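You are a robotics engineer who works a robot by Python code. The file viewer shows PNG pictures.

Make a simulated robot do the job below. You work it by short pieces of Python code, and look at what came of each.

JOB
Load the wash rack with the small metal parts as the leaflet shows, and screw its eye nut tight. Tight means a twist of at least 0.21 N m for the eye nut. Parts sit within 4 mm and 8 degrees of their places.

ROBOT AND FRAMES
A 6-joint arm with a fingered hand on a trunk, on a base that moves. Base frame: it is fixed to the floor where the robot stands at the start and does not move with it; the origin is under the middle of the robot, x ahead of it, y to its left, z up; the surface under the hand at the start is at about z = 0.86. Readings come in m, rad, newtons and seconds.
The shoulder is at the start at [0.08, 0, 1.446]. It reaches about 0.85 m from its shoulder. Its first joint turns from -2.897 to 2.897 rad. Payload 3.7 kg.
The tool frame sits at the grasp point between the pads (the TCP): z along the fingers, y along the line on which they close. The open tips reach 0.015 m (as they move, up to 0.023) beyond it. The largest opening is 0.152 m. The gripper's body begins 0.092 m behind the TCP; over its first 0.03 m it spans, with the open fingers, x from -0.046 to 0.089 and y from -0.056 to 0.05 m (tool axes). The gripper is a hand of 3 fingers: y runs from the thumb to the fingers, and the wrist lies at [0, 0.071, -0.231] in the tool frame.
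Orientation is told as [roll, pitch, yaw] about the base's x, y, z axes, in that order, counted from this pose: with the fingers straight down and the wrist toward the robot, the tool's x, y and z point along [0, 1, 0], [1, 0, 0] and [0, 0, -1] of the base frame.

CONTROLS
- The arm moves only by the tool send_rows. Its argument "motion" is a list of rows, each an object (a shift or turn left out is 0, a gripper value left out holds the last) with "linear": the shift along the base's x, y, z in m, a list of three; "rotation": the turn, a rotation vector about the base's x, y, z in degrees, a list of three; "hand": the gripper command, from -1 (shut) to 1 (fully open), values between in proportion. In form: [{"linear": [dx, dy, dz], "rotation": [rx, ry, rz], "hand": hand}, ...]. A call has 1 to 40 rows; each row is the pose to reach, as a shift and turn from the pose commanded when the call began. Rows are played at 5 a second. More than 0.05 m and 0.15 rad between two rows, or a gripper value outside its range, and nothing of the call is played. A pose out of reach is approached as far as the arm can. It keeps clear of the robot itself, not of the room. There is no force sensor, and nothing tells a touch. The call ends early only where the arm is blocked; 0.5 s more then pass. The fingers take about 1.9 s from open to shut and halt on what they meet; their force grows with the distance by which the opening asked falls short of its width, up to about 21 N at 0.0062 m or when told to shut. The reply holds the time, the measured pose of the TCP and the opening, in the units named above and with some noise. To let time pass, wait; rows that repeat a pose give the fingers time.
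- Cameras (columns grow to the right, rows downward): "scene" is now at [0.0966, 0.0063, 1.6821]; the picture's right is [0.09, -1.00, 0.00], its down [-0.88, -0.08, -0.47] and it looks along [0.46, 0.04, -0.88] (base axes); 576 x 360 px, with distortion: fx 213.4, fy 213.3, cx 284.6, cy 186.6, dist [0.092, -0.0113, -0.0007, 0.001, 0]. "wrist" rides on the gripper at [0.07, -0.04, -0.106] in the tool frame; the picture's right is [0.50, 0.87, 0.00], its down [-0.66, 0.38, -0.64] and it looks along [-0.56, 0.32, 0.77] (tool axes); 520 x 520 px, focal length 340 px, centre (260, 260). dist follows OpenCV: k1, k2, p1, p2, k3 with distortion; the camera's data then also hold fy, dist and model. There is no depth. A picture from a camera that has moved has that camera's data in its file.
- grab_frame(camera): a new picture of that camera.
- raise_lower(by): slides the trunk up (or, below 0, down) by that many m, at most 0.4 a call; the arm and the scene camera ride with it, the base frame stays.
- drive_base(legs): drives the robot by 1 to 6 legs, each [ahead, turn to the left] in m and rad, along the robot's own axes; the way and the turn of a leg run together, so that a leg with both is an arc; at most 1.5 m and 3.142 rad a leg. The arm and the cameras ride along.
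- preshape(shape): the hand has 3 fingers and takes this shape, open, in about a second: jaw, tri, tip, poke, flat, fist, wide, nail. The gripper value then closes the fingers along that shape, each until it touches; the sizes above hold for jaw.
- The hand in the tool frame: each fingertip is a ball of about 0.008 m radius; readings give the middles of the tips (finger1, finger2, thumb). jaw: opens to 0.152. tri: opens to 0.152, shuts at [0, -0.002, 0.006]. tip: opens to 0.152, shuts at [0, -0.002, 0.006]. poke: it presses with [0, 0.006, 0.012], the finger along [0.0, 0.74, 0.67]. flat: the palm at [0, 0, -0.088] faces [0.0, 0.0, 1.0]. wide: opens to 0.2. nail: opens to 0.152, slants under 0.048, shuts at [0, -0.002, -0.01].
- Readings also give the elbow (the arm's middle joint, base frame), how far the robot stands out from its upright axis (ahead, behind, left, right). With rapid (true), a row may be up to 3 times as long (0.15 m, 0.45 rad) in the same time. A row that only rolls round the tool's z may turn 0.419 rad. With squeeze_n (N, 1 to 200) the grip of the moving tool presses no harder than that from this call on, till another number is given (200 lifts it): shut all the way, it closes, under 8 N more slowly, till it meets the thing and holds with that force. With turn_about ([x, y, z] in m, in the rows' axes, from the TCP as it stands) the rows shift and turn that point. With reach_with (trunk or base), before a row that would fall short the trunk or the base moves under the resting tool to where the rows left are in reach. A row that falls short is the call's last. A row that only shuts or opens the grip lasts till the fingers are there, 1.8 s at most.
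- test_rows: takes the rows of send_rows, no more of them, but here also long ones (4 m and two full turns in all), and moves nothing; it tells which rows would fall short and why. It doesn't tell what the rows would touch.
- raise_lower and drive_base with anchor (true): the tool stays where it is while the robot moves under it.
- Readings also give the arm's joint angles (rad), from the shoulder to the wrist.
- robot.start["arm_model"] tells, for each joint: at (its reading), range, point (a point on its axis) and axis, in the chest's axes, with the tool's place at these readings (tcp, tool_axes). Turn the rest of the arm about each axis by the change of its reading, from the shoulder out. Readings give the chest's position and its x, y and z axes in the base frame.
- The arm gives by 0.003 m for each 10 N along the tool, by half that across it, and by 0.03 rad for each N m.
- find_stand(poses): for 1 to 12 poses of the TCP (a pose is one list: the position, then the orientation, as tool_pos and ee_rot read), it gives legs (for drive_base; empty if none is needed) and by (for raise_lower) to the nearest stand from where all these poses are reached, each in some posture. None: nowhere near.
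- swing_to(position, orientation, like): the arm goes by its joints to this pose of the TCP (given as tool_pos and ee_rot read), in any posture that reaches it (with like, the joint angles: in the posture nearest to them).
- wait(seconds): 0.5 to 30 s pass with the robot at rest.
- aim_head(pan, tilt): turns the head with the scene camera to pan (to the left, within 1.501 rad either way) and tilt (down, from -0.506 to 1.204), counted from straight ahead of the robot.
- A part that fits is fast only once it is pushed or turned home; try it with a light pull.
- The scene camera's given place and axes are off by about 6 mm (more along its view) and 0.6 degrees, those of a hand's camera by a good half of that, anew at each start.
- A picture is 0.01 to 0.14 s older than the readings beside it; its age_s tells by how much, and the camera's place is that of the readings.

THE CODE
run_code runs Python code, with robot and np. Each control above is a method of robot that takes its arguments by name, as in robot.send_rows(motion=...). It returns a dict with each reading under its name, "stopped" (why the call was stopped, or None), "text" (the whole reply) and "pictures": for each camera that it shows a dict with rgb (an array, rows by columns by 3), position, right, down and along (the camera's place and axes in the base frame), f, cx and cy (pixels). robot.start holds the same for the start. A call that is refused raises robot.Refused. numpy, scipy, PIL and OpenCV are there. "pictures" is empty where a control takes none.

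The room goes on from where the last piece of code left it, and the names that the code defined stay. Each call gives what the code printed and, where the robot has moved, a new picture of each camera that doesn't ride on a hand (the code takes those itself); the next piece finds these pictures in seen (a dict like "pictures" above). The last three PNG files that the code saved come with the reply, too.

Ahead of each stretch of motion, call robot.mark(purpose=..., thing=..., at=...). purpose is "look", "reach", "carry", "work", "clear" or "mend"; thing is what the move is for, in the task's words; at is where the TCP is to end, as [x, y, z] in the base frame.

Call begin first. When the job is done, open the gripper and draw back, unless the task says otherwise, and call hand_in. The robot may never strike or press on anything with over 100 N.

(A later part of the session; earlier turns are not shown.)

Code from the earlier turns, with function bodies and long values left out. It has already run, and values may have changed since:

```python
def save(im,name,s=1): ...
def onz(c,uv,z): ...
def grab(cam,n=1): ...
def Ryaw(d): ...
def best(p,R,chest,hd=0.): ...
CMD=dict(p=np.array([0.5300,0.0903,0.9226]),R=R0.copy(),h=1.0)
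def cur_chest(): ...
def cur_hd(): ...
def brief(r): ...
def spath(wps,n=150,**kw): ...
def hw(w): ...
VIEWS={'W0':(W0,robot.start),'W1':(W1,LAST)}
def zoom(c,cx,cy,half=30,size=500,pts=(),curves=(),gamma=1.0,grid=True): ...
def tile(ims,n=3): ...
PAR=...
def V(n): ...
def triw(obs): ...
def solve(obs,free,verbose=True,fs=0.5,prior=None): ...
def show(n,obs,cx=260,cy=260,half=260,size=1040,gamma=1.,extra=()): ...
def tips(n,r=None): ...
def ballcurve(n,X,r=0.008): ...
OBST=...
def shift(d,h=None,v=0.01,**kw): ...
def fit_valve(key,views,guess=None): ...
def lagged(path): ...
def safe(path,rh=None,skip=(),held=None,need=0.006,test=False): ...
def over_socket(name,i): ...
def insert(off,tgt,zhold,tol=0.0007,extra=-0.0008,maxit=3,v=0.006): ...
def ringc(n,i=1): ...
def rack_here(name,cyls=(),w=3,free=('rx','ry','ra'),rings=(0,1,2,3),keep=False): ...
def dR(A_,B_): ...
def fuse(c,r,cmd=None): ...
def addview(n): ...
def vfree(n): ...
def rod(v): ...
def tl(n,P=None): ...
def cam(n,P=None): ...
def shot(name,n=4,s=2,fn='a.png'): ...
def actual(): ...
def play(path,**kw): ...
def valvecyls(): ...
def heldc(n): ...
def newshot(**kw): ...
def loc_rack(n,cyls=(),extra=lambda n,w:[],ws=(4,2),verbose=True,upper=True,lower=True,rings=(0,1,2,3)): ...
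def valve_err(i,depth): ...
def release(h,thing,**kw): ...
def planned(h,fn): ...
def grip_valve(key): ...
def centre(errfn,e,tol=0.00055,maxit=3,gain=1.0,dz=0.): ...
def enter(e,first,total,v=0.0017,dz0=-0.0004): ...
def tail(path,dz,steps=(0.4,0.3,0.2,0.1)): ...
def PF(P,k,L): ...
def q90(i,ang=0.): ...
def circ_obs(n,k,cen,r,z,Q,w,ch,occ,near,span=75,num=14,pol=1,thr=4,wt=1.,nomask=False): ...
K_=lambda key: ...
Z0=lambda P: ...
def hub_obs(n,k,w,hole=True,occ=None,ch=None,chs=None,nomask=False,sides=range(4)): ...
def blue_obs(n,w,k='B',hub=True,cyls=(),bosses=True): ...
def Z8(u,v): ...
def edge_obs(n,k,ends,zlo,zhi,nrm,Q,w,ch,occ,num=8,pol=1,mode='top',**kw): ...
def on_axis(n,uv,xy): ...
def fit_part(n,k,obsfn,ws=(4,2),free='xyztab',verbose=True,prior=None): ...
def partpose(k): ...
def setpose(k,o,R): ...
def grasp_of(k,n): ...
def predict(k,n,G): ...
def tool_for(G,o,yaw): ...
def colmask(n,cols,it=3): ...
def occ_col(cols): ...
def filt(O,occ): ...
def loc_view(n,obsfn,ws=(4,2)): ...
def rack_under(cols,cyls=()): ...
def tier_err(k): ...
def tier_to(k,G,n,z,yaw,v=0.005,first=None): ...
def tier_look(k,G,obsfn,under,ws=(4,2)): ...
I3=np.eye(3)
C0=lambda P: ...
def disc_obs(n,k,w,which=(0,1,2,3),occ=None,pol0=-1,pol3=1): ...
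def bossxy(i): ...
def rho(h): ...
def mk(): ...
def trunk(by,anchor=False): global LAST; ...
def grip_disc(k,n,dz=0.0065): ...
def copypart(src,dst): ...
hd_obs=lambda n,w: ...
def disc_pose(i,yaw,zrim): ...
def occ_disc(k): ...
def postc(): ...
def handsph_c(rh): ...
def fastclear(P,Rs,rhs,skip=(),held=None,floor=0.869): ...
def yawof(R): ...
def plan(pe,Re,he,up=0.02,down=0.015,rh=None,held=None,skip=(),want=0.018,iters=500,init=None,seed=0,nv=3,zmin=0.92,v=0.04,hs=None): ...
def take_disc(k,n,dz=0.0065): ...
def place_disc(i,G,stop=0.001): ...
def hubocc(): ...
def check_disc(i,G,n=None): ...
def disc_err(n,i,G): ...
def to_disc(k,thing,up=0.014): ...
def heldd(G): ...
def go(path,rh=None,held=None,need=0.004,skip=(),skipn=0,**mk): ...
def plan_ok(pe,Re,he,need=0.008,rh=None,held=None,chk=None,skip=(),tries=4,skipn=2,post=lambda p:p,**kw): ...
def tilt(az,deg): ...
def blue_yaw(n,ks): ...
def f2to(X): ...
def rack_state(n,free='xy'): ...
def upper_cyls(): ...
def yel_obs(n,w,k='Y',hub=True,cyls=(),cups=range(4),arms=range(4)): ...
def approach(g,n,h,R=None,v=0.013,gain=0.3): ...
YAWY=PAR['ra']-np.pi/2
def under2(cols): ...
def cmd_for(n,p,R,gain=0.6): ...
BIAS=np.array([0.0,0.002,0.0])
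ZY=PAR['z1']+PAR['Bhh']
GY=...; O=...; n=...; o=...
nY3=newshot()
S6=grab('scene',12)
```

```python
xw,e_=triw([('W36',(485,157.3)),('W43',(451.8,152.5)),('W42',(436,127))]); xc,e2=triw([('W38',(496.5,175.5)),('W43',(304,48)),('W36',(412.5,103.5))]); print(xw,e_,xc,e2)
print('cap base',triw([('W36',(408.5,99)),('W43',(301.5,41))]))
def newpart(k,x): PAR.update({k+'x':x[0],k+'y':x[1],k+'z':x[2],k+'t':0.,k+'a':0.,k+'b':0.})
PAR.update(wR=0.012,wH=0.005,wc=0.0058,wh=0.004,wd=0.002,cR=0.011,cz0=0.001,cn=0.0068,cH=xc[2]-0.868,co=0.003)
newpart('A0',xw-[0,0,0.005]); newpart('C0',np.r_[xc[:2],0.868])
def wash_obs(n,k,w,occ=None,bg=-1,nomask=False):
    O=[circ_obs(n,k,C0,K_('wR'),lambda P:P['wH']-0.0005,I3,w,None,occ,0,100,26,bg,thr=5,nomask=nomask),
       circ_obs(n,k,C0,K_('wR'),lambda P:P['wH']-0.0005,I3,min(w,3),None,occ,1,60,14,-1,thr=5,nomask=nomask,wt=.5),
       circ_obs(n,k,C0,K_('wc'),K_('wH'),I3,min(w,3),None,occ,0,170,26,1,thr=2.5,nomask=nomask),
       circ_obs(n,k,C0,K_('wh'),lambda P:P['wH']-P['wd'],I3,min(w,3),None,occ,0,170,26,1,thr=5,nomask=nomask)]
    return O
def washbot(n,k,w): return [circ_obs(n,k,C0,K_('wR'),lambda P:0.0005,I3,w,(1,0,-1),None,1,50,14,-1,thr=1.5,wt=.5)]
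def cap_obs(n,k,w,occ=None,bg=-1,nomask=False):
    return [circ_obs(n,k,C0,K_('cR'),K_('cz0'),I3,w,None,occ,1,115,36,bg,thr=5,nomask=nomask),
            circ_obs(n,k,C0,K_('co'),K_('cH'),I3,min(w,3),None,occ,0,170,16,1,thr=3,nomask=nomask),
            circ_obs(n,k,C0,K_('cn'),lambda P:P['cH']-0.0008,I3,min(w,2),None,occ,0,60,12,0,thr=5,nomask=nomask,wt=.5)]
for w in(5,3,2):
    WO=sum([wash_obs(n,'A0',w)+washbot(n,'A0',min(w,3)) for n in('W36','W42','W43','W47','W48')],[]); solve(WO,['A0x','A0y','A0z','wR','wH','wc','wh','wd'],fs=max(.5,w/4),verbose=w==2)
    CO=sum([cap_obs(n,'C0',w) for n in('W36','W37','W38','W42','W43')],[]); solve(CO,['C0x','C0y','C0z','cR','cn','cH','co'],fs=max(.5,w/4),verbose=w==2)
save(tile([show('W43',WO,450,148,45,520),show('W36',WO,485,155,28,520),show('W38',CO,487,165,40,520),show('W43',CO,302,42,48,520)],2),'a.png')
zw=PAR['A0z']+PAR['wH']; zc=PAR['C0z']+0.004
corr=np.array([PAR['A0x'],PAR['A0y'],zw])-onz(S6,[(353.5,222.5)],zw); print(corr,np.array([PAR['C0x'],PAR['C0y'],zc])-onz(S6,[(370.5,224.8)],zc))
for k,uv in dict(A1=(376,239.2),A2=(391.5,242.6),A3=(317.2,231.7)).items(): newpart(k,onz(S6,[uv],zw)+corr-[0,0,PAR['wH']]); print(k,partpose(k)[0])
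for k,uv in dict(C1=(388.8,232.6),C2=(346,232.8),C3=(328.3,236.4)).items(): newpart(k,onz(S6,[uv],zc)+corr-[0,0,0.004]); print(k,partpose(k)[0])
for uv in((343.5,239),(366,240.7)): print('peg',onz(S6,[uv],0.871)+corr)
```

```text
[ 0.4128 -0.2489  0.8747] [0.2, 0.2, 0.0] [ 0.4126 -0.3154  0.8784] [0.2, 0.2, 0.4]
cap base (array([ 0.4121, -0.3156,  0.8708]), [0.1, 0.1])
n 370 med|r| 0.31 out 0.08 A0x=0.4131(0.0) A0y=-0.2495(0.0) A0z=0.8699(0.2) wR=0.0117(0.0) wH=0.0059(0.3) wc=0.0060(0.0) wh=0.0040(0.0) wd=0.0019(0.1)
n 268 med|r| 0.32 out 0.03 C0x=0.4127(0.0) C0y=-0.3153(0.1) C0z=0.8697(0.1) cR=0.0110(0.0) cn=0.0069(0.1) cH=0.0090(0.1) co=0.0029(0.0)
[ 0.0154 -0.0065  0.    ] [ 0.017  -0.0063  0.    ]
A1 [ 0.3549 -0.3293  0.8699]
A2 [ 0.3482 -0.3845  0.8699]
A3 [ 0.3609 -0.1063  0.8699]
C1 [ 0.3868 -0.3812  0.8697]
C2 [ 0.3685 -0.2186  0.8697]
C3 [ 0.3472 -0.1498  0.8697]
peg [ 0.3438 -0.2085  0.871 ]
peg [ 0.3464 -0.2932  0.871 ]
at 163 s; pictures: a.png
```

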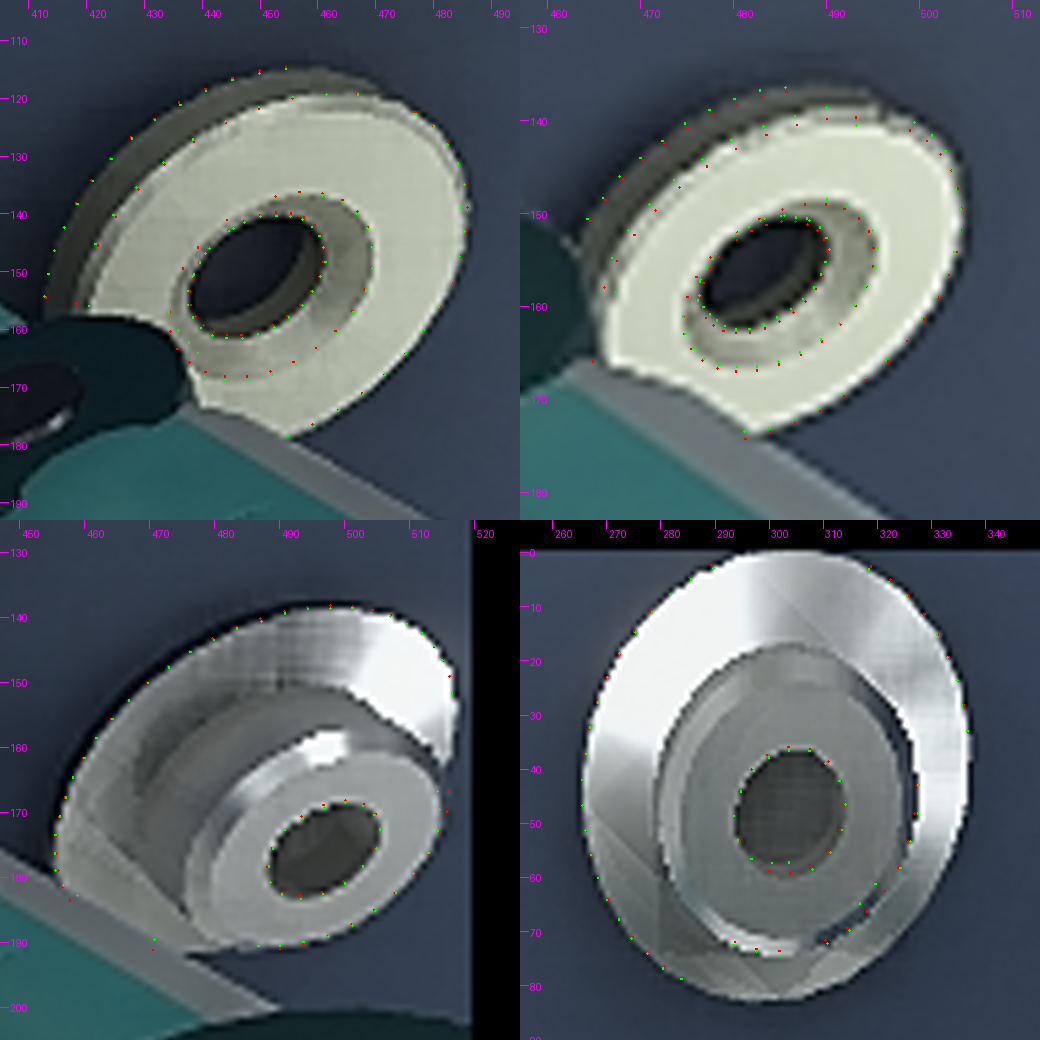

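```python
def pinp(i,z=0.): return PF(PAR,'Y',np.array([[PAR['Ypr'],0,z]])@q90(i+1).T)[0]
def cupp(i,z=0.): return PF(PAR,'Y',np.array([[PAR['Ycr'],0,z]])@q90(i+1,np.pi/4).T)[0]
def set_yellow():
    z=PAR['Yz']; L=[(PAR['rx'],PAR['ry'],0.017,z,z+0.0285)]
    for i in range(4):
        L+=[(*cupp(i)[:2],0.0155,z,z+0.0075),(*pinp(i)[:2],0.0035,z,z+0.019),(*pinp(i)[:2],0.009,z,z+0.0065)]
        L+=[(*PF(PAR,'Y',np.array([[r,0,0]])@q90(i).T)[0][:2],0.0075,z,z+0.003) for r in(0.025,0.037,0.048,0.064)]
    OBST['yel']=L
set_yellow(); print([pinp(i).round(4).tolist() for i in range(4)],[cupp(i).round(4).tolist() for i in range(4)])
def set_small():
    for k in('A0','A1','A2','A3'): OBST[k]=[(PAR[k+'x'],PAR[k+'y'],0.012,PAR[k+'z']-0.002,PAR[k+'z']+0.006)]
    for k in('C0','C1','C2','C3'): OBST[k]=[(PAR[k+'x'],PAR[k+'y'],0.011,PAR[k+'z']-0.002,PAR[k+'z']+0.002),(PAR[k+'x'],PAR[k+'y'],0.007,PAR[k+'z'],PAR[k+'z']+0.009)]
set_small(); OBST['peg']=[(0.3438,-0.2085,0.007,0.868,0.873),(0.3464,-0.2932,0.007,0.868,0.873)]
OBST['rails']=[(x,y,0.003,0.868,0.876) for x in(0.4575,0.498) for y in np.arange(-0.42,-0.08,0.008)]
def yawscan(p,rh,skip,ys=range(70,185,5),zs=(0,0.03)):
    out=[]
    for y in ys:
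        q=[best(p+[0,0,z],Ryaw(y),cur_chest(),cur_hd()) for z in zs]; m=min(a[1] for a in q)
        if m>0.04 and q[0][0][6]<0: out.append(f"{y}:{fastclear([p],[Ryaw(y)],[rh],skip)[0]*1e3:.0f}/{m:.2f}")
    return ' '.join(out)
for k in('A0','A1','A2','A3'): print(k,yawscan(np.array([PAR[k+'x'],PAR[k+'y'],0.883]),0.025,(k,),range(70,185,10)))
for i in range(4): print('pin',i,yawscan(pinp(i,0.0205),0.0225,()))
```

```text
[[0.5244, 0.0516, 0.9582], [0.4592, 0.1058, 0.9582], [0.4049, 0.0406, 0.9582], [0.4702, -0.0136, 0.9582]] [[0.5004, 0.0891, 0.9582], [0.4216, 0.0819, 0.9582], [0.4289, 0.003, 0.9582], [0.5077, 0.0103, 0.9582]]
A0 70:5/0.46 80:7/0.56 90:8/0.66 100:10/0.75 110:13/0.62 120:17/0.41 130:14/0.18
A1 70:3/0.61 80:7/0.71 90:7/0.75 100:9/0.55 110:12/0.34 120:10/0.10
A2 70:-4/0.67 80:-2/0.74 90:1/0.68 100:4/0.47 110:8/0.23
A3 70:1/0.17 80:2/0.27 90:4/0.38 100:7/0.49 110:10/0.60 120:14/0.68 130:19/0.56 140:17/0.34 150:12/0.10
pin 0 90:3/0.04 95:4/0.08 100:3/0.13 105:3/0.17 110:1/0.22 115:-3/0.26 120:-6/0.31 125:-7/0.35 130:-6/0.39 135:-4/0.43 140:0/0.47 145:3/0.51 150:3/0.53 155:4/0.44 160:3/0.36 165:3/0.27 170:2/0.17 175:1/0.08
pin 1 110:1/0.05 115:3/0.10 120:3/0.14 125:4/0.19 130:3/0.24 135:3/0.28 140:2/0.33 145:1/0.37 150:1/0.41 155:1/0.45 160:1/0.48 165:1/0.41 170:2/0.33 175:2/0.24 180:3/0.15
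pin 2 110:2/0.05 115:1/0.10 120:1/0.15 125:1/0.20 130:1/0.24 135:1/0.29 140:2/0.34 145:2/0.38 150:3/0.42 155:4/0.43 160:3/0.36 165:3/0.27 170:0/0.18 175:-4/0.09
pin 3 95:1/0.07 100:1/0.12 105:1/0.16 110:2/0.21 115:2/0.25 120:3/0.30 125:4/0.34 130:3/0.39 135:3/0.43 140:1/0.46 145:-3/0.45 150:-6/0.37 155:-7/0.28 160:-6/0.19 165:-4/0.10
at 163 s; pictures: none, as the robot has not moved
```

```python
HWA=hw(0.036); g=CMD['p'].copy(); d=np.array([PAR['A0x'],PAR['A0y'],0.903])-BIAS*0.6; Rw=Ryaw(119.8)
path=spath([(g+[0,0,0.03],Ryaw(125),-0.43),(g+[0,-0.003,0.058],Ryaw(125),-0.43),(np.array([0.458,-0.02,1.045]),Ryaw(124),-0.45),(np.array([0.425,-0.19,0.975]),Ryaw(121),HWA),(d+[0,0,0.018],Rw,HWA),(d,Rw,HWA)],v=0.04)
if go(path,need=0.006,skipn=2,purpose='reach',thing='first washer (small metal part)',at=[PAR['A0x'],PAR['A0y'],0.883]):
    nW=newshot(fn='a.png')
```

```text
rows 16 min margin 0.18 max dq 0.11
clear [1, 9, 13, 14, 10, 21, 51, 54, 72, 93, 112, 194, 53, 38, 23, 16] lag min 7.2
t=166.8 stop=None pos=[0.4115, -0.2474, 0.9032] rot=[-0.1, -0.3, 120.1] w=0.0367 q=[0.565, 0.15, 0.0, 1.527, -0.342, -1.066, -2.59] chest=[-0.0013, 0.0002, 1.4739] err_mm [-1.6  3.3  0.2]
   fused [ 0.4104 -0.2474  0.9034] err [-2.6  3.3  0.4] rot [0.36 0.01 0.35]
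at 167 s; pictures: scene, a.png
```

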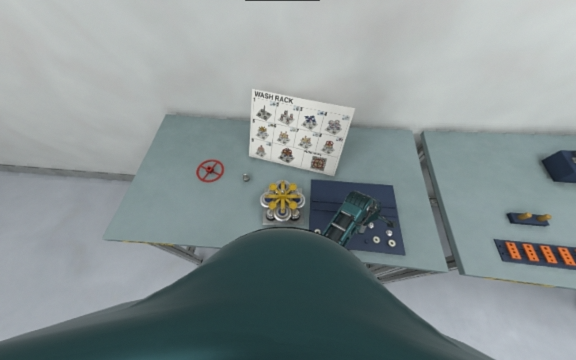

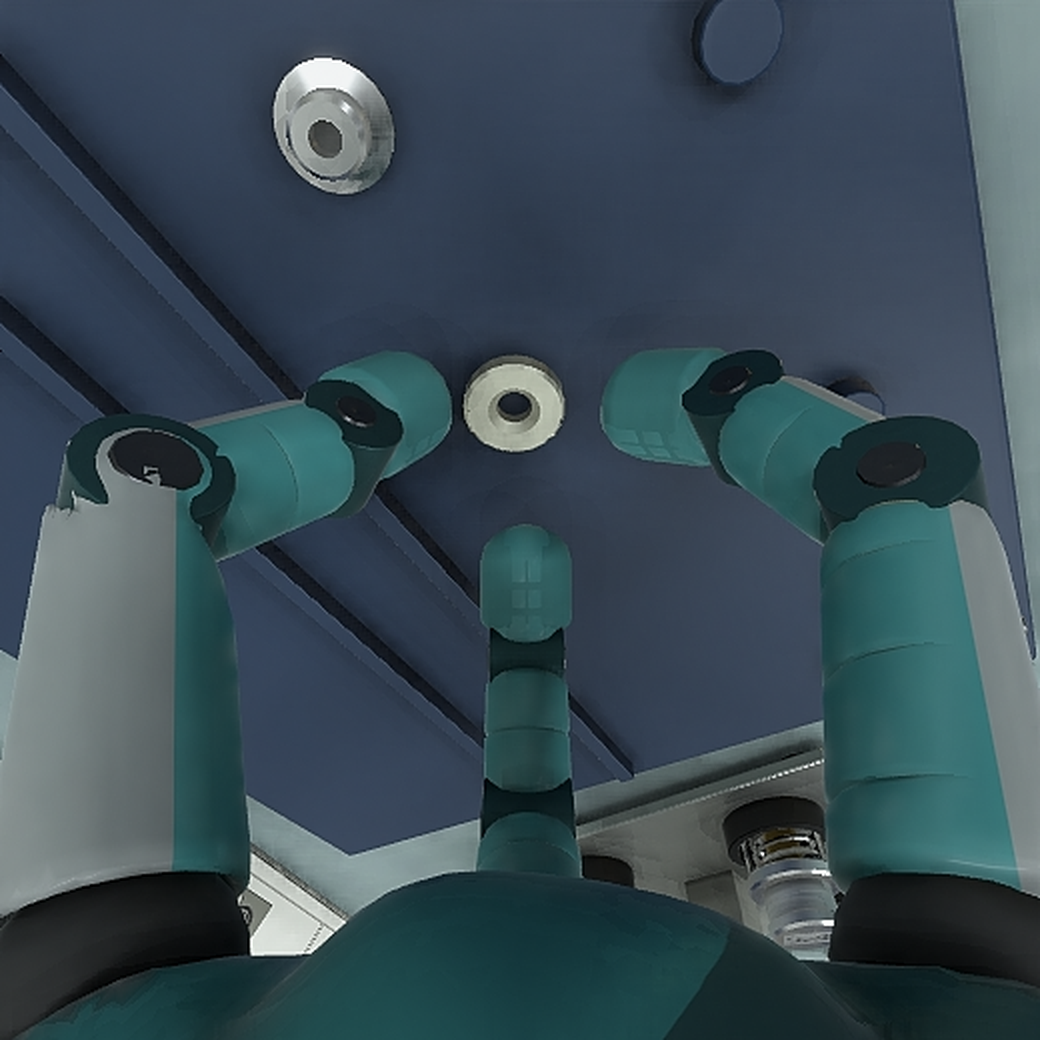

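```python
CMD['p']=CMD['p']+[-0.0012,0.0025,0.0002]; V(nW)['cmd']['p']=CMD['p'].copy(); addview(nW); BIAS=np.zeros(3)
VW=['W36','W42','W43','W47','W48',nW]; VC=['W36','W37','W38','W42','W43',nW]
for w in(4,3,2):
    WO=sum([wash_obs(n,'A0',w)+washbot(n,'A0',min(w,3)) for n in VW],[]); CO=sum([cap_obs(n,'C0',w) for n in VC],[])
    solve(WO+CO,['A0x','A0y','A0z','wR','wH','wc','wh','wd','C0x','C0y','C0z','cR','cn','cH','co']+sum([vfree(n) for n in set(VW+VC)],[]),fs=max(.5,w/4),verbose=False)
print({k:round(PAR[k],4) for k in['A0x','A0y','A0z','wR','wH','wc','wh','wd','C0x','C0y','C0z','cR','cn','cH','co']})
print('mat corner',triw([(nW,(176,427.5)),('W2',(244.4,219.8)),('W1',(322.6,47.7)),('W3',(245,273))]))
save(tile([show(nW,WO,257,202,35,600),show(nW,CO,167,62,42,600)],2),'b.png')
g=np.array([PAR['A0x'],PAR['A0y'],0.8832]); d=approach(g,nW,hw(0.035),v=0.008,gain=0.4)
if np.linalg.norm(d[:2])<0.003 and abs(d[2])<0.0015:
    r=play([(CMD['p'],CMD['R'],-1)],squeeze_n=6); print(r['fingertips']); nW2=newshot(fn=None); save(zoom(V(nW2),262,225,80,900),'a.png')
```

```text
{'A0x': 0.413, 'A0y': -0.2491, 'A0z': 0.8693, 'wR': 0.0118, 'wH': 0.0057, 'wc': 0.0061, 'wh': 0.0041, 'wd': 0.0019, 'C0x': 0.4126, 'C0y': -0.3155, 'C0z': 0.8697, 'cR': 0.011, 'cn': 0.0068, 'cH': 0.009, 'co': 0.0029}
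mat corner (array([ 0.6075, -0.0713,  0.8683]), [0.8, 0.2, 0.3, 0.6])
t=167.9 stop=None pos=[0.4134, -0.2488, 0.8838] rot=[-0.1, -0.2, 120.2] w=0.0356 q=[0.565, 0.164, 0.0, 1.433, -0.36, -0.99, -2.557] chest=[-0.0018, 0.0005, 1.474] err_mm [0.  0.5 0.7]
   fused [ 0.4128 -0.249   0.8839] err [-0.6  0.3  0.7] rot [ 0.25 -0.02  0.37]
off mm [-0.1  0.1  0.7]
t=168.6 stop=None pos=[0.4132, -0.2485, 0.8838] rot=[-0.1, -0.3, 120.1] w=0.0237 q=[0.564, 0.162, 0.0, 1.435, -0.36, -0.991, -2.557] chest=[-0.0017, 0.0004, 1.4739] err_mm [-0.2  0.8  0.7]
   fused [ 0.4126 -0.2486  0.8838] err [-0.8  0.7  0.6] rot [0.28 0.01 0.34]
[[0.0169, 0.0095, 0.0057], [-0.0166, 0.0104, 0.0059], [0.0001, -0.0195, 0.0059]]
at 169 s; pictures: scene, b.png, a.png
```

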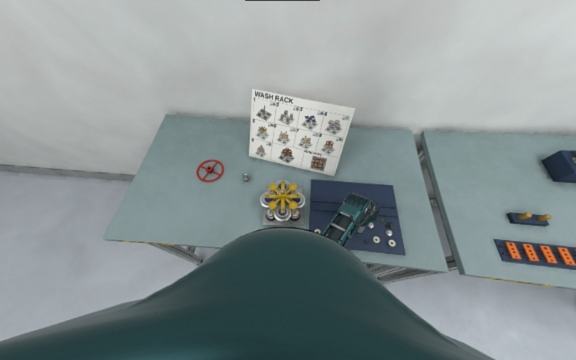

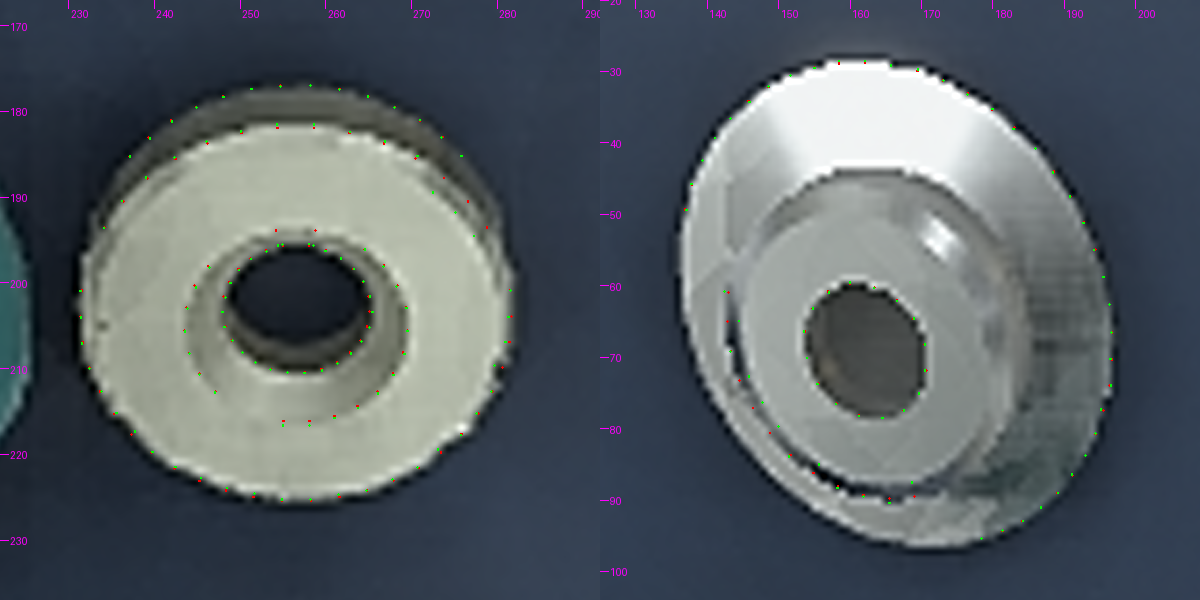

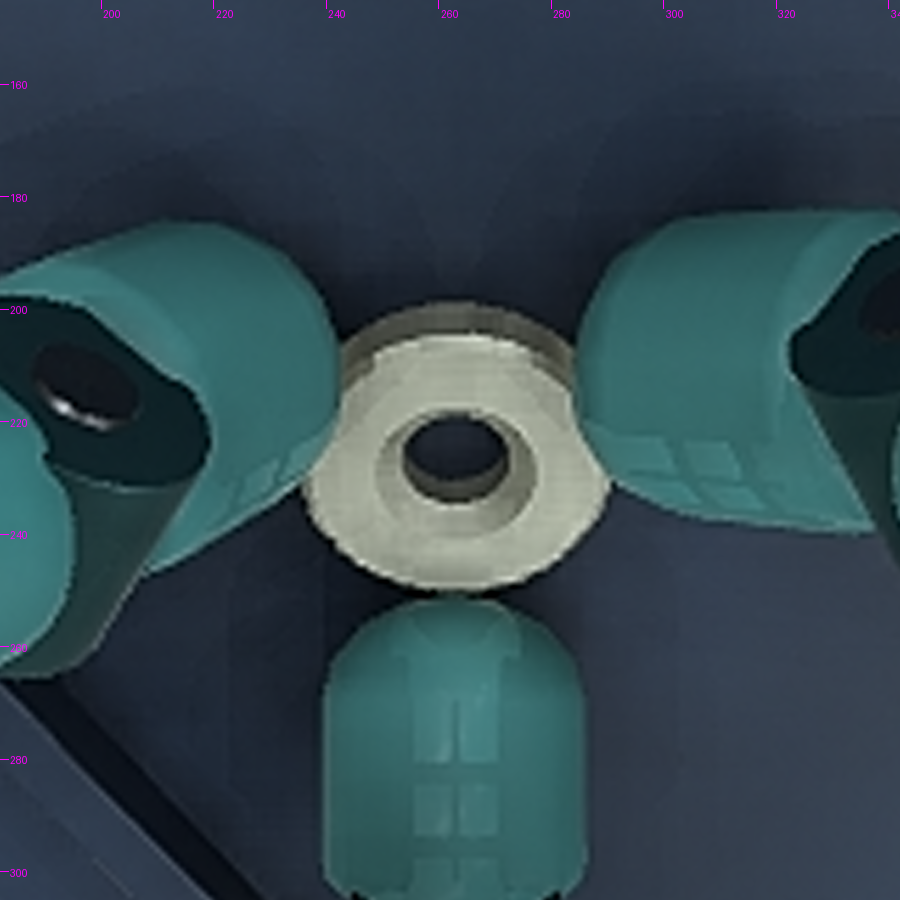

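```python
r=robot.wait(seconds=0.5); LAST=r; print(brief(r),r['fingertips'])
nW3=newshot(); save(zoom(V(nW3),262,225,80,900,curves=[np.vstack([ballcurve(nW3,X) for X in tips(nW3)])]),'a.png')
copypart('A0','H'); O=fit_part(nW3,'H',lambda n,w:wash_obs(n,'H',w),ws=(5,3,2),free='xy'); print(((tips(nW3)-partpose('H')[0])*1e3).round(1))
```

```text
t=169.1 stop=None pos=[0.4131, -0.2485, 0.8836] rot=[-0.1, -0.3, 120.1] w=0.0208 q=[0.565, 0.164, 0.0, 1.435, -0.36, -0.991, -2.557] chest=[-0.0015, 0.0003, 1.4739] [[0.0146, 0.0075, 0.0053], [-0.0149, 0.0091, 0.0041], [0.0005, -0.0157, 0.0047]]
n 61 med|r| 0.09 out 0.08 Hx=0.4127(0.1) Hy=-0.2488(0.1)
[[-16.3  -0.8   9.2]
 [  8.4  15.4  10.5]
 [  7.5 -13.8   9.7]]
at 169 s; pictures: scene, a.png
```

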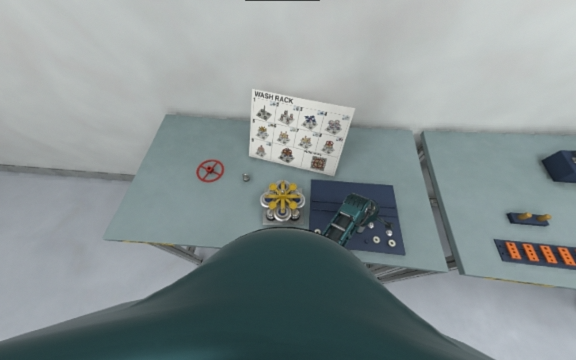

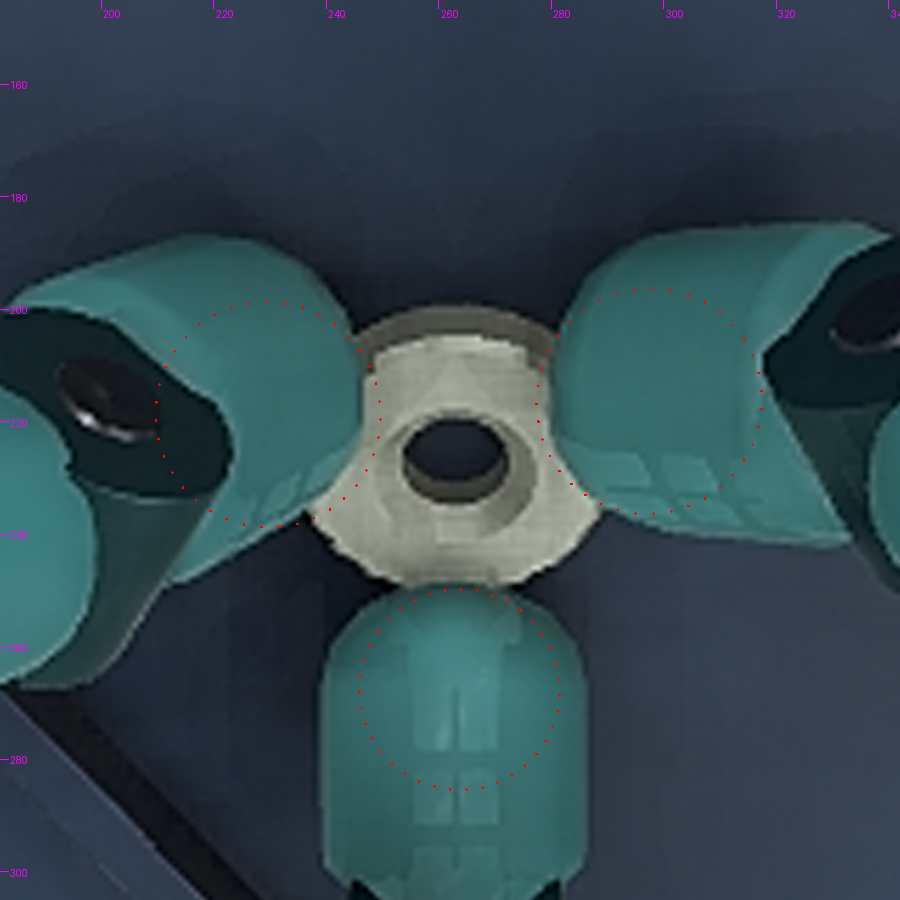

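```python
import inspect
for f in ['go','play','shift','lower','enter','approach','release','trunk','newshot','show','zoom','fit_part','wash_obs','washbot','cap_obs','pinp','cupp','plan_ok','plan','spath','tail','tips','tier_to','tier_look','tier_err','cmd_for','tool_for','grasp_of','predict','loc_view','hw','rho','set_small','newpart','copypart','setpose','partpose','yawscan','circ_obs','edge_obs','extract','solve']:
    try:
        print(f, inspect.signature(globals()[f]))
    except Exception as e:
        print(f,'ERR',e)
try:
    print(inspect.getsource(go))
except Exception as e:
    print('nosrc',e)
print(CMD, LAST.keys() if isinstance(LAST,dict) else LAST)
n=newshot('a.png'); print(n)
```

```text
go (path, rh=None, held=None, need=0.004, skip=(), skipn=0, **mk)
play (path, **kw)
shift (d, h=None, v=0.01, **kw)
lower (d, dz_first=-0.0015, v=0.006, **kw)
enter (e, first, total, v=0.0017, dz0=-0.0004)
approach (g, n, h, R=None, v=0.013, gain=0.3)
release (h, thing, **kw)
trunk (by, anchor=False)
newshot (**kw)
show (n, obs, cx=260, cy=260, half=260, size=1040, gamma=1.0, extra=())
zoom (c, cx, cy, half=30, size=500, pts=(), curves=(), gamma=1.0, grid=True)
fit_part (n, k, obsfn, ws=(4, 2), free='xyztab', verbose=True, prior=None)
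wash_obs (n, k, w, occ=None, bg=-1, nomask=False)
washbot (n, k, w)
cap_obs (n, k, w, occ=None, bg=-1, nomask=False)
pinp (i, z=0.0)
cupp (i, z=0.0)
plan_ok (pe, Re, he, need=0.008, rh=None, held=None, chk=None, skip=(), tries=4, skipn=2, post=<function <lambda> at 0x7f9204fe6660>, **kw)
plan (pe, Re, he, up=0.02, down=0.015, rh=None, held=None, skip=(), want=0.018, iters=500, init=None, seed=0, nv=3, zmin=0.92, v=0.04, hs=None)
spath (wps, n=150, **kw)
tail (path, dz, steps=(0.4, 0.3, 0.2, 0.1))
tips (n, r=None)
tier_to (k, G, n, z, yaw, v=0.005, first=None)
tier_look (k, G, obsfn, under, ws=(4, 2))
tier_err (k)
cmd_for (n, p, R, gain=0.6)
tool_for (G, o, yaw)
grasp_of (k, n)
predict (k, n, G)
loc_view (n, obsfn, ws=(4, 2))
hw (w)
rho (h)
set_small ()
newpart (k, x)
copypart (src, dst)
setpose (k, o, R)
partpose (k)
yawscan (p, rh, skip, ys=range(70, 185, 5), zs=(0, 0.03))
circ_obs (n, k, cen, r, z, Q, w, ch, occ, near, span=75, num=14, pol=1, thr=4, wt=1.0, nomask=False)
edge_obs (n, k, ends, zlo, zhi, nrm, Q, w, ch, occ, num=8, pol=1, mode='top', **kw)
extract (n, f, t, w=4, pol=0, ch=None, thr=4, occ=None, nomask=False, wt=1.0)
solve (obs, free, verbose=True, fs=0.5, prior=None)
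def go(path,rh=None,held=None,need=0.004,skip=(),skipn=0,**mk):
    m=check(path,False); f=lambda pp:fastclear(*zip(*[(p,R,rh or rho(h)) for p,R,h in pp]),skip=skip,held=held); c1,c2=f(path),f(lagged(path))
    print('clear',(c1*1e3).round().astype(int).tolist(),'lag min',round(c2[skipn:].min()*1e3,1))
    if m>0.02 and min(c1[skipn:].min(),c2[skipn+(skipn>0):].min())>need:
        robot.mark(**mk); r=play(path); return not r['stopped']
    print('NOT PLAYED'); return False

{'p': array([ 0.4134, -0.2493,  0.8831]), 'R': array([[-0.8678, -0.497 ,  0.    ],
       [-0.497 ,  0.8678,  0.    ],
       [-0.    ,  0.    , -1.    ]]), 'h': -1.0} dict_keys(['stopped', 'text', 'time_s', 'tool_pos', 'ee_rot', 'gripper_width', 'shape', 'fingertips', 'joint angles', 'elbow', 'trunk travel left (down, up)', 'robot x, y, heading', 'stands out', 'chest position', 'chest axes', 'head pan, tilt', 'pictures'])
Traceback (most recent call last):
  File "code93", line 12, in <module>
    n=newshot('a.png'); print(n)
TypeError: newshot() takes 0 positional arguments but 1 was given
at 169 s; pictures: none, as the robot has not moved
```

```python
n=newshot(fn='a.png'); print(n)
```

```text
W69
at 169 s; pictures: a.png
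```

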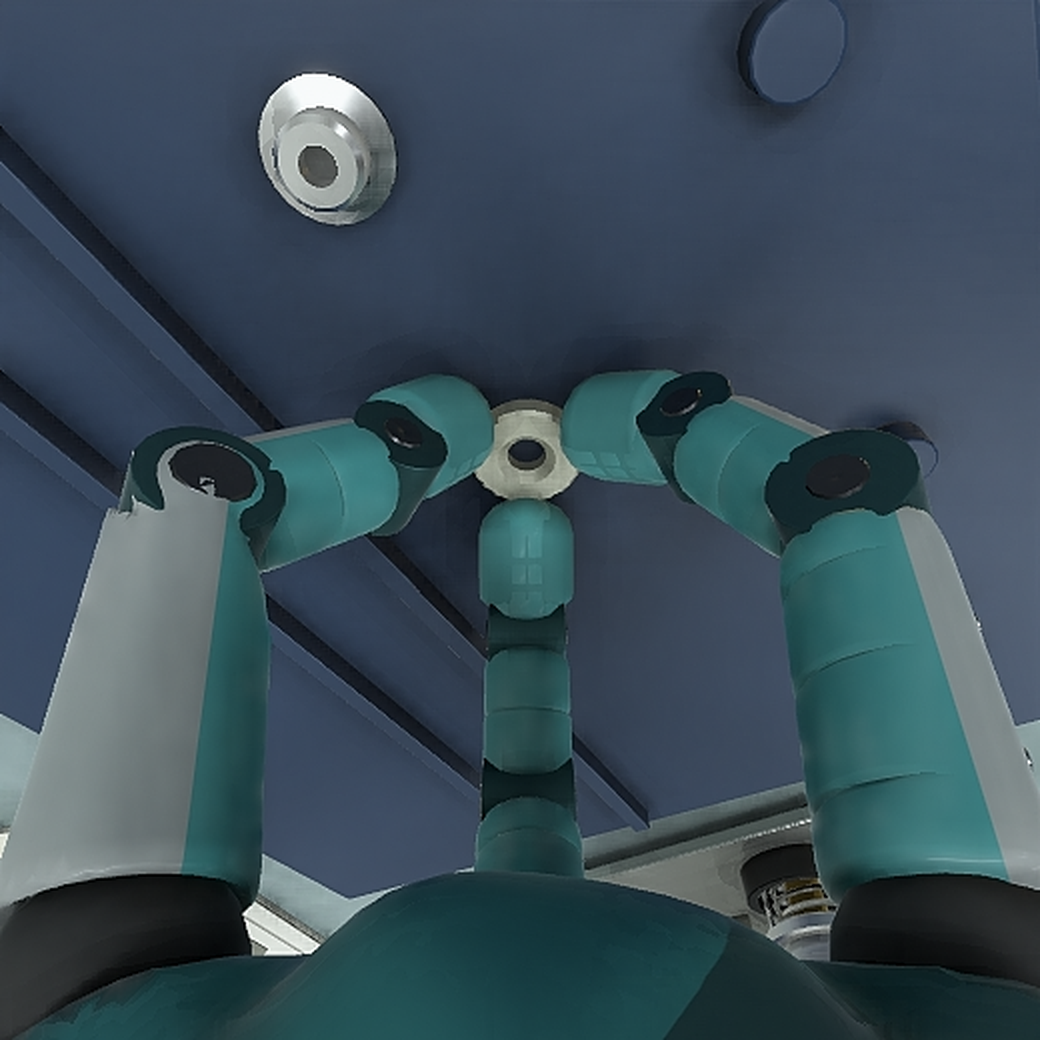

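```python
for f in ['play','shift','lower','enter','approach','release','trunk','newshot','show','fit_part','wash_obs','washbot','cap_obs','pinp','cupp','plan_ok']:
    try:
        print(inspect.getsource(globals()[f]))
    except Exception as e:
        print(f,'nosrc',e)
print(LAST['text'])
print(tips(n), np.array(LAST['fingertips']))
print({k:round(v,4) for k,v in PAR.items() if k[0] in 'AHC' or k.startswith('w')})
```

```text
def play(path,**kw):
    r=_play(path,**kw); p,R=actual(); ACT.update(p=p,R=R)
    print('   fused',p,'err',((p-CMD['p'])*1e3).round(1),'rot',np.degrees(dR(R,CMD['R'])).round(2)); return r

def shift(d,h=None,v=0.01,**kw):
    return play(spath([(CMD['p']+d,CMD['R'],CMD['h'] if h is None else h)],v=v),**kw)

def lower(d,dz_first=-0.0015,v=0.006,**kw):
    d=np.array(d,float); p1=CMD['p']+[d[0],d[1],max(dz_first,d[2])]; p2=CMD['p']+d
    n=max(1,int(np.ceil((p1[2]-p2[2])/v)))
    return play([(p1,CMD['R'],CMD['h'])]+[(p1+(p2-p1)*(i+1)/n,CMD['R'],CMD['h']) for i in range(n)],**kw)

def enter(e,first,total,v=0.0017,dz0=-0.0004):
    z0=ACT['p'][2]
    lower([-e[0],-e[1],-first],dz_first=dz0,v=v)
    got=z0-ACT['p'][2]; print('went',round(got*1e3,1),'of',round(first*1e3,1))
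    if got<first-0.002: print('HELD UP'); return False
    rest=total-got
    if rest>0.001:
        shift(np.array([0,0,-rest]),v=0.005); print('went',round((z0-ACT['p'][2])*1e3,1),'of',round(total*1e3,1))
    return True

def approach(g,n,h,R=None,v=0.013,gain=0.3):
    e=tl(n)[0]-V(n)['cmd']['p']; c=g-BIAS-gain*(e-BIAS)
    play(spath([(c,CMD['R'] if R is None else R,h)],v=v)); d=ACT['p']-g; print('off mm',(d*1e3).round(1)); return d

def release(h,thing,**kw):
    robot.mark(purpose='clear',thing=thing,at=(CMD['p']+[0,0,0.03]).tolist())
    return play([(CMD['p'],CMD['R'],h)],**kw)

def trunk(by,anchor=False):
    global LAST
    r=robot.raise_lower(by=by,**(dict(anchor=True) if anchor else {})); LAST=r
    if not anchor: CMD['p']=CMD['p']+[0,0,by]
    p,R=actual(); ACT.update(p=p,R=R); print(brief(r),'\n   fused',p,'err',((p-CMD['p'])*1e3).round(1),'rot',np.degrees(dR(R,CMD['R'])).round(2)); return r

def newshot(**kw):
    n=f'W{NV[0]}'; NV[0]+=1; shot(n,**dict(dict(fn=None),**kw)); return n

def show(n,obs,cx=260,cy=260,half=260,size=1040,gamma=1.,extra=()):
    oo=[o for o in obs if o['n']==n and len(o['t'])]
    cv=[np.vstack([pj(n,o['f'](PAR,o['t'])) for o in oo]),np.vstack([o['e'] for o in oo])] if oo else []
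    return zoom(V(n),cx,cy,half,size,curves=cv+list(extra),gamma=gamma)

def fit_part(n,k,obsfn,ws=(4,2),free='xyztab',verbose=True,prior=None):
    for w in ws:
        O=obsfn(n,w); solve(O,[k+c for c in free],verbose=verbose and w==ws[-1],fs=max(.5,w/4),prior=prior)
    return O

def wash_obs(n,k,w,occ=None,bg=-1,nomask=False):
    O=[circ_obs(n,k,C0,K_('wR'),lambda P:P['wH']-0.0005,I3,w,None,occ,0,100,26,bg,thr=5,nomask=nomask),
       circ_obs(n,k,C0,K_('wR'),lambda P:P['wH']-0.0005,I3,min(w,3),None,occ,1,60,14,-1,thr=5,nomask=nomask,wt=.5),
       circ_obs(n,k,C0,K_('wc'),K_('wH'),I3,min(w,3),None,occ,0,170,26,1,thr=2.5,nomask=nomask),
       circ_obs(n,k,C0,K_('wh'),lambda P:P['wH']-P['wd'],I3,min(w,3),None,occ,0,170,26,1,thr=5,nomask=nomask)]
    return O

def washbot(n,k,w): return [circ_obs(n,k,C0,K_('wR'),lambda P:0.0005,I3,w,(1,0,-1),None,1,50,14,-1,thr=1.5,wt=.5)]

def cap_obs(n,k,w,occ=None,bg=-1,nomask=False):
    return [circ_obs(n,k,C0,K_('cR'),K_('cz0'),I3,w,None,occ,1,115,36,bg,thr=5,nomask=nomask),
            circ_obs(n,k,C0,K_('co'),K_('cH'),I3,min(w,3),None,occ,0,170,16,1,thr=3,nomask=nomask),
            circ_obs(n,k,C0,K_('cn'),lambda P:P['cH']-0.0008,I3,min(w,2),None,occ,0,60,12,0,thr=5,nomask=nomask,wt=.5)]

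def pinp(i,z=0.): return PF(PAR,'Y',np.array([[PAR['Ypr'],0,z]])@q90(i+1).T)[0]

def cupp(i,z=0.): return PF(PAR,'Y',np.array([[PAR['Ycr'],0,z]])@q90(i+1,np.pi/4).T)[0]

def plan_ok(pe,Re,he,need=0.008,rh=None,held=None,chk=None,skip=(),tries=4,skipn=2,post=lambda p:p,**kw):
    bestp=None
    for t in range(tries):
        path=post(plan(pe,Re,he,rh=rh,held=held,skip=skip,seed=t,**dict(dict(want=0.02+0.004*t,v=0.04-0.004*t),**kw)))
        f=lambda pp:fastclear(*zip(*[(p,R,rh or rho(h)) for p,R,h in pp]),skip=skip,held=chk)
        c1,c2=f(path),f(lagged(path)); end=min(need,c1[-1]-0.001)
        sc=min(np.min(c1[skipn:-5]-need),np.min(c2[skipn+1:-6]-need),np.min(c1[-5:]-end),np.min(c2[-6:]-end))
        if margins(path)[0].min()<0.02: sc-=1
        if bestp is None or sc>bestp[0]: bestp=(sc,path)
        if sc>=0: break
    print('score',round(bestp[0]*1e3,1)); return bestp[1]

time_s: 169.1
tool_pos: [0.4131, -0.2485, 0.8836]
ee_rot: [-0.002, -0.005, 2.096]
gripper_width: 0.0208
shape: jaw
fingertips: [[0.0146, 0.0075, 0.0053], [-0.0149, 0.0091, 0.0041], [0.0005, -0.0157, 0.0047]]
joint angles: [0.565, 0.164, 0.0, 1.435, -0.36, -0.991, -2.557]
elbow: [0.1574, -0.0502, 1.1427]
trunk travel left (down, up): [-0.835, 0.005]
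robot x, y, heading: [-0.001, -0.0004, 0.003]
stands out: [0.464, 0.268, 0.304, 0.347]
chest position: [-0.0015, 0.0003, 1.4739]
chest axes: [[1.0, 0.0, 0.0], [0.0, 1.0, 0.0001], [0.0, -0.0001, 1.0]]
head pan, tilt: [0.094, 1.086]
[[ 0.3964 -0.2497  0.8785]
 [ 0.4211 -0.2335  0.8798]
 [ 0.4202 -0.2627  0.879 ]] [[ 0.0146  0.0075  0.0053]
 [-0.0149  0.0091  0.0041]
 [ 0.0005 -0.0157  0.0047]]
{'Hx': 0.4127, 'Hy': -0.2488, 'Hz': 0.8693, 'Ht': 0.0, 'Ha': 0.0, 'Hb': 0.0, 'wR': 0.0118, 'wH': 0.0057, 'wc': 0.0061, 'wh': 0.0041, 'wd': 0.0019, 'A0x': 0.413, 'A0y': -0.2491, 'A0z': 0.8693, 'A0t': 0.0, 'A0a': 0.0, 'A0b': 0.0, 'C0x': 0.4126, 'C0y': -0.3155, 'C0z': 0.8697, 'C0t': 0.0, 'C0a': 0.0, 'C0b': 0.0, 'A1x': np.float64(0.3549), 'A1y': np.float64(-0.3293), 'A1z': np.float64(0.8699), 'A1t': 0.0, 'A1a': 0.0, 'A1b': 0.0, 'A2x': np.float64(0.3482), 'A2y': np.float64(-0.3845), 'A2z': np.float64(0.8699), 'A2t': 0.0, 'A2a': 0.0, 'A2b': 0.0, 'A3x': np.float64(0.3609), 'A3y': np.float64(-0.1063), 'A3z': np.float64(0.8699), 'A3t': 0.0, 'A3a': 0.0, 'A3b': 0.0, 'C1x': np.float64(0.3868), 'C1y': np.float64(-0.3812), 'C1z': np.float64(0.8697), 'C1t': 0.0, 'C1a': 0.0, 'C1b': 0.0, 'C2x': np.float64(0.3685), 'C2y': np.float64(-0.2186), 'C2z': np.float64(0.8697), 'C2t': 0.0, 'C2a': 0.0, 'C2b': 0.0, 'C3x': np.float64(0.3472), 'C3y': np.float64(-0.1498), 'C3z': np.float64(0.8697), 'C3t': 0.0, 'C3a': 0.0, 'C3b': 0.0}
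at 169 s; pictures: none, as the robot has not moved
```

```python
robot.mark(purpose='reach',thing='washer',at=[0.413,-0.249,0.8818])
p=CMD['p'].copy(); R=CMD['R']
r=play([(p,R,hw(0.030)),(p+[0,0,-0.0012],R,hw(0.030)),(p+[0,0,-0.0021],R,hw(0.030))])
n=newshot(); print(tips(n)); print(LAST['fingertips'],LAST['gripper_width'])
```

```text
t=171.0 stop=None pos=[0.4144, -0.2496, 0.8821] rot=[-0.1, -0.3, 120.1] w=0.0299 q=[0.565, 0.168, 0.0, 1.424, -0.361, -0.984, -2.555] chest=[-0.0015, 0.0003, 1.4739] err_mm [ 1.  -0.3  1.1]
   fused [ 0.4137 -0.2496  0.8825] err [ 0.3 -0.3  1.4] rot [ 0.24 -0.02  0.33]
[[ 0.397  -0.2493  0.8781]
 [ 0.4218 -0.2339  0.8782]
 [ 0.4235 -0.2674  0.8782]]
[[0.0143, 0.0086, 0.0044], [-0.0149, 0.0095, 0.0043], [0.0005, -0.0203, 0.0042]] 0.0299
at 171 s; pictures: scene
```

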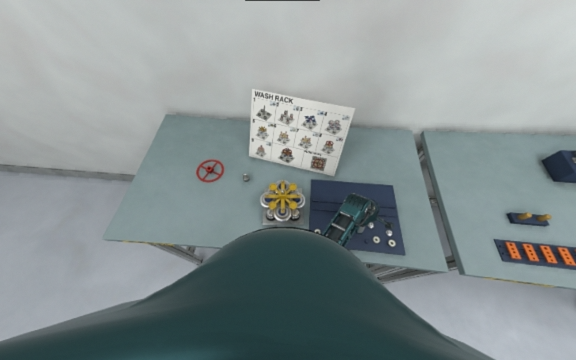

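```python
print(n)
cv=[]
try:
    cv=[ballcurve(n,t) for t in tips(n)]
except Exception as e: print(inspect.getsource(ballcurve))
a=zoom(V('W69'),263,230,70,700,grid=False,gamma=0.7); b=zoom(V(n),263,230,70,700,curves=cv,grid=False,gamma=0.7)
save(tile([a,b]),'a.png',1)
for k in VIEWS:
    if k in ('W65','W66','W67','W68','W69','W70'): print(k,VIEWS[k][1]['fingertips'],VIEWS[k][1]['gripper_width'],tl(k)[0],V(k)['cmd']['h'])
```

```text
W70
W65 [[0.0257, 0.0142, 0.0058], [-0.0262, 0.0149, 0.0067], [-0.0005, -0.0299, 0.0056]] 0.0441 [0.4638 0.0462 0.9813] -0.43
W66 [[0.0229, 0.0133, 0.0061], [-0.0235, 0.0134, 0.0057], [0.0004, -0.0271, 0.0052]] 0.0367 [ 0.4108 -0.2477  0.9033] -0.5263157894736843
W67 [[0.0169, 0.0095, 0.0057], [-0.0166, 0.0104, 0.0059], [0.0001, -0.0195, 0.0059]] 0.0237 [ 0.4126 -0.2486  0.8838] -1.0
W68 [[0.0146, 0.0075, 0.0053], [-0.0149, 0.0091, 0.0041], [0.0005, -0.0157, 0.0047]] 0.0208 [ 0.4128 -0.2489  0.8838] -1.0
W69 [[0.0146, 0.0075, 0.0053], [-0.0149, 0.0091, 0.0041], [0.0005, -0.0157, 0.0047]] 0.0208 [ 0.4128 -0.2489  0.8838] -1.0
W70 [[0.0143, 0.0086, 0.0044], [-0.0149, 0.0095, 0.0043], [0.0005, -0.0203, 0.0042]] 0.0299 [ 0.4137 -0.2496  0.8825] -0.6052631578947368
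at 171 s; pictures: none, as the robot has not moved
```

View a.png

```text
The path a.png is not an absolute path, it should start with `/`. Maybe you meant /a.png?
```

```python
ims=[zoom(V(k),263,230,70,600,curves=[ballcurve(k,t) for t in tips(k)],grid=False,gamma=0.7) for k in ('W66','W67','W69','W70')]
save(tile(ims,2),'b.png',1)
```

```text
at 171 s; pictures: b.png
```

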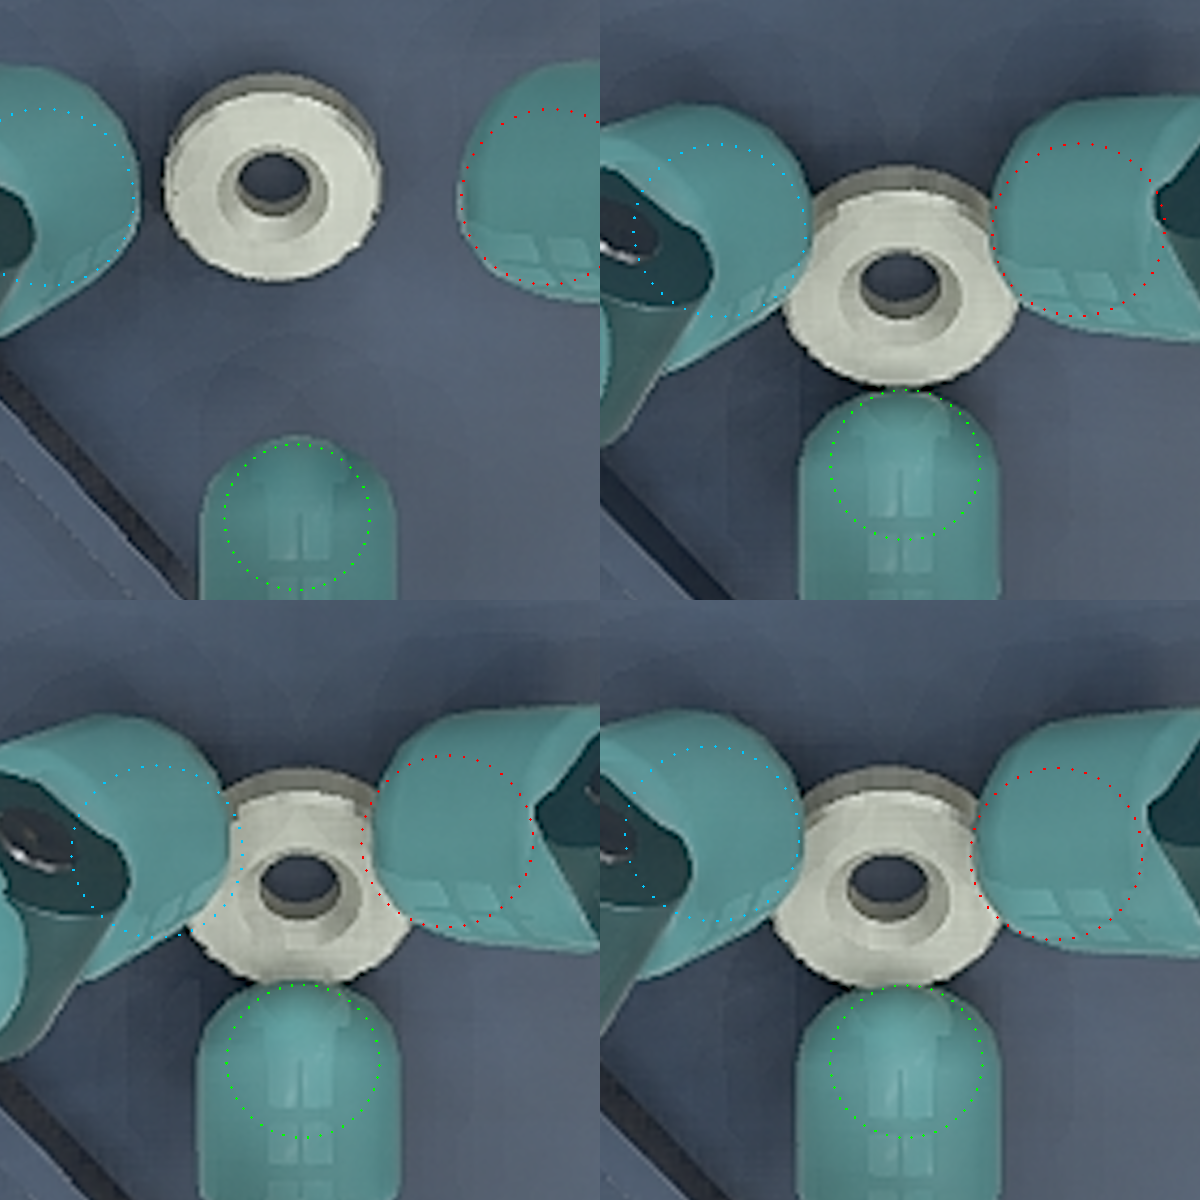

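```python
p=CMD['p'].copy(); R=CMD['R']
r=play([(p,R,-1.0)]*3,squeeze_n=6)
print(LAST['fingertips'],LAST['gripper_width'])
n0=newshot()
robot.mark(purpose='carry',thing='washer',at=(p+[0,0,0.016]).tolist())
r=play([(p+[0,0,z],R,-1.0) for z in (0.002,0.005,0.010,0.016)])
n=newshot(); print(LAST['fingertips'],LAST['gripper_width'])
ims=[zoom(V(k),263,230,70,600,curves=[ballcurve(k,t) for t in tips(k)],grid=False,gamma=0.7) for k in (n0,n)]
save(tile(ims,2),'b.png',1)
```

```text
t=172.0 stop=None pos=[0.4134, -0.2505, 0.882] rot=[-0.1, -0.2, 120.1] w=0.0253 q=[0.565, 0.168, 0.0, 1.424, -0.361, -0.984, -2.555] chest=[-0.002, 0.0006, 1.4739] err_mm [ 0.  -1.2  1. ]
   fused [ 0.4137 -0.2505  0.8822] err [ 0.3 -1.2  1.2] rot [ 0.19 -0.11  0.34]
[[0.0134, 0.0081, 0.0042], [-0.0145, 0.0079, 0.0054], [0.0001, -0.0188, 0.0048]] 0.0253
t=173.3 stop=None pos=[0.4151, -0.2476, 0.8974] rot=[-0.1, -0.3, 120.1] w=0.0147 q=[0.562, 0.166, 0.0, 1.484, -0.349, -1.04, -2.576] chest=[-0.0016, 0.0004, 1.4739] err_mm [1.7 1.7 0.4]
   fused [ 0.4146 -0.2488  0.8975] err [1.2 0.6 0.4] rot [ 0.32 -0.    0.32]
[[0.0116, 0.0071, 0.0057], [-0.0123, 0.0073, 0.0057], [-0.0003, -0.0163, 0.0063]] 0.0147
at 174 s; pictures: scene, b.png
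```

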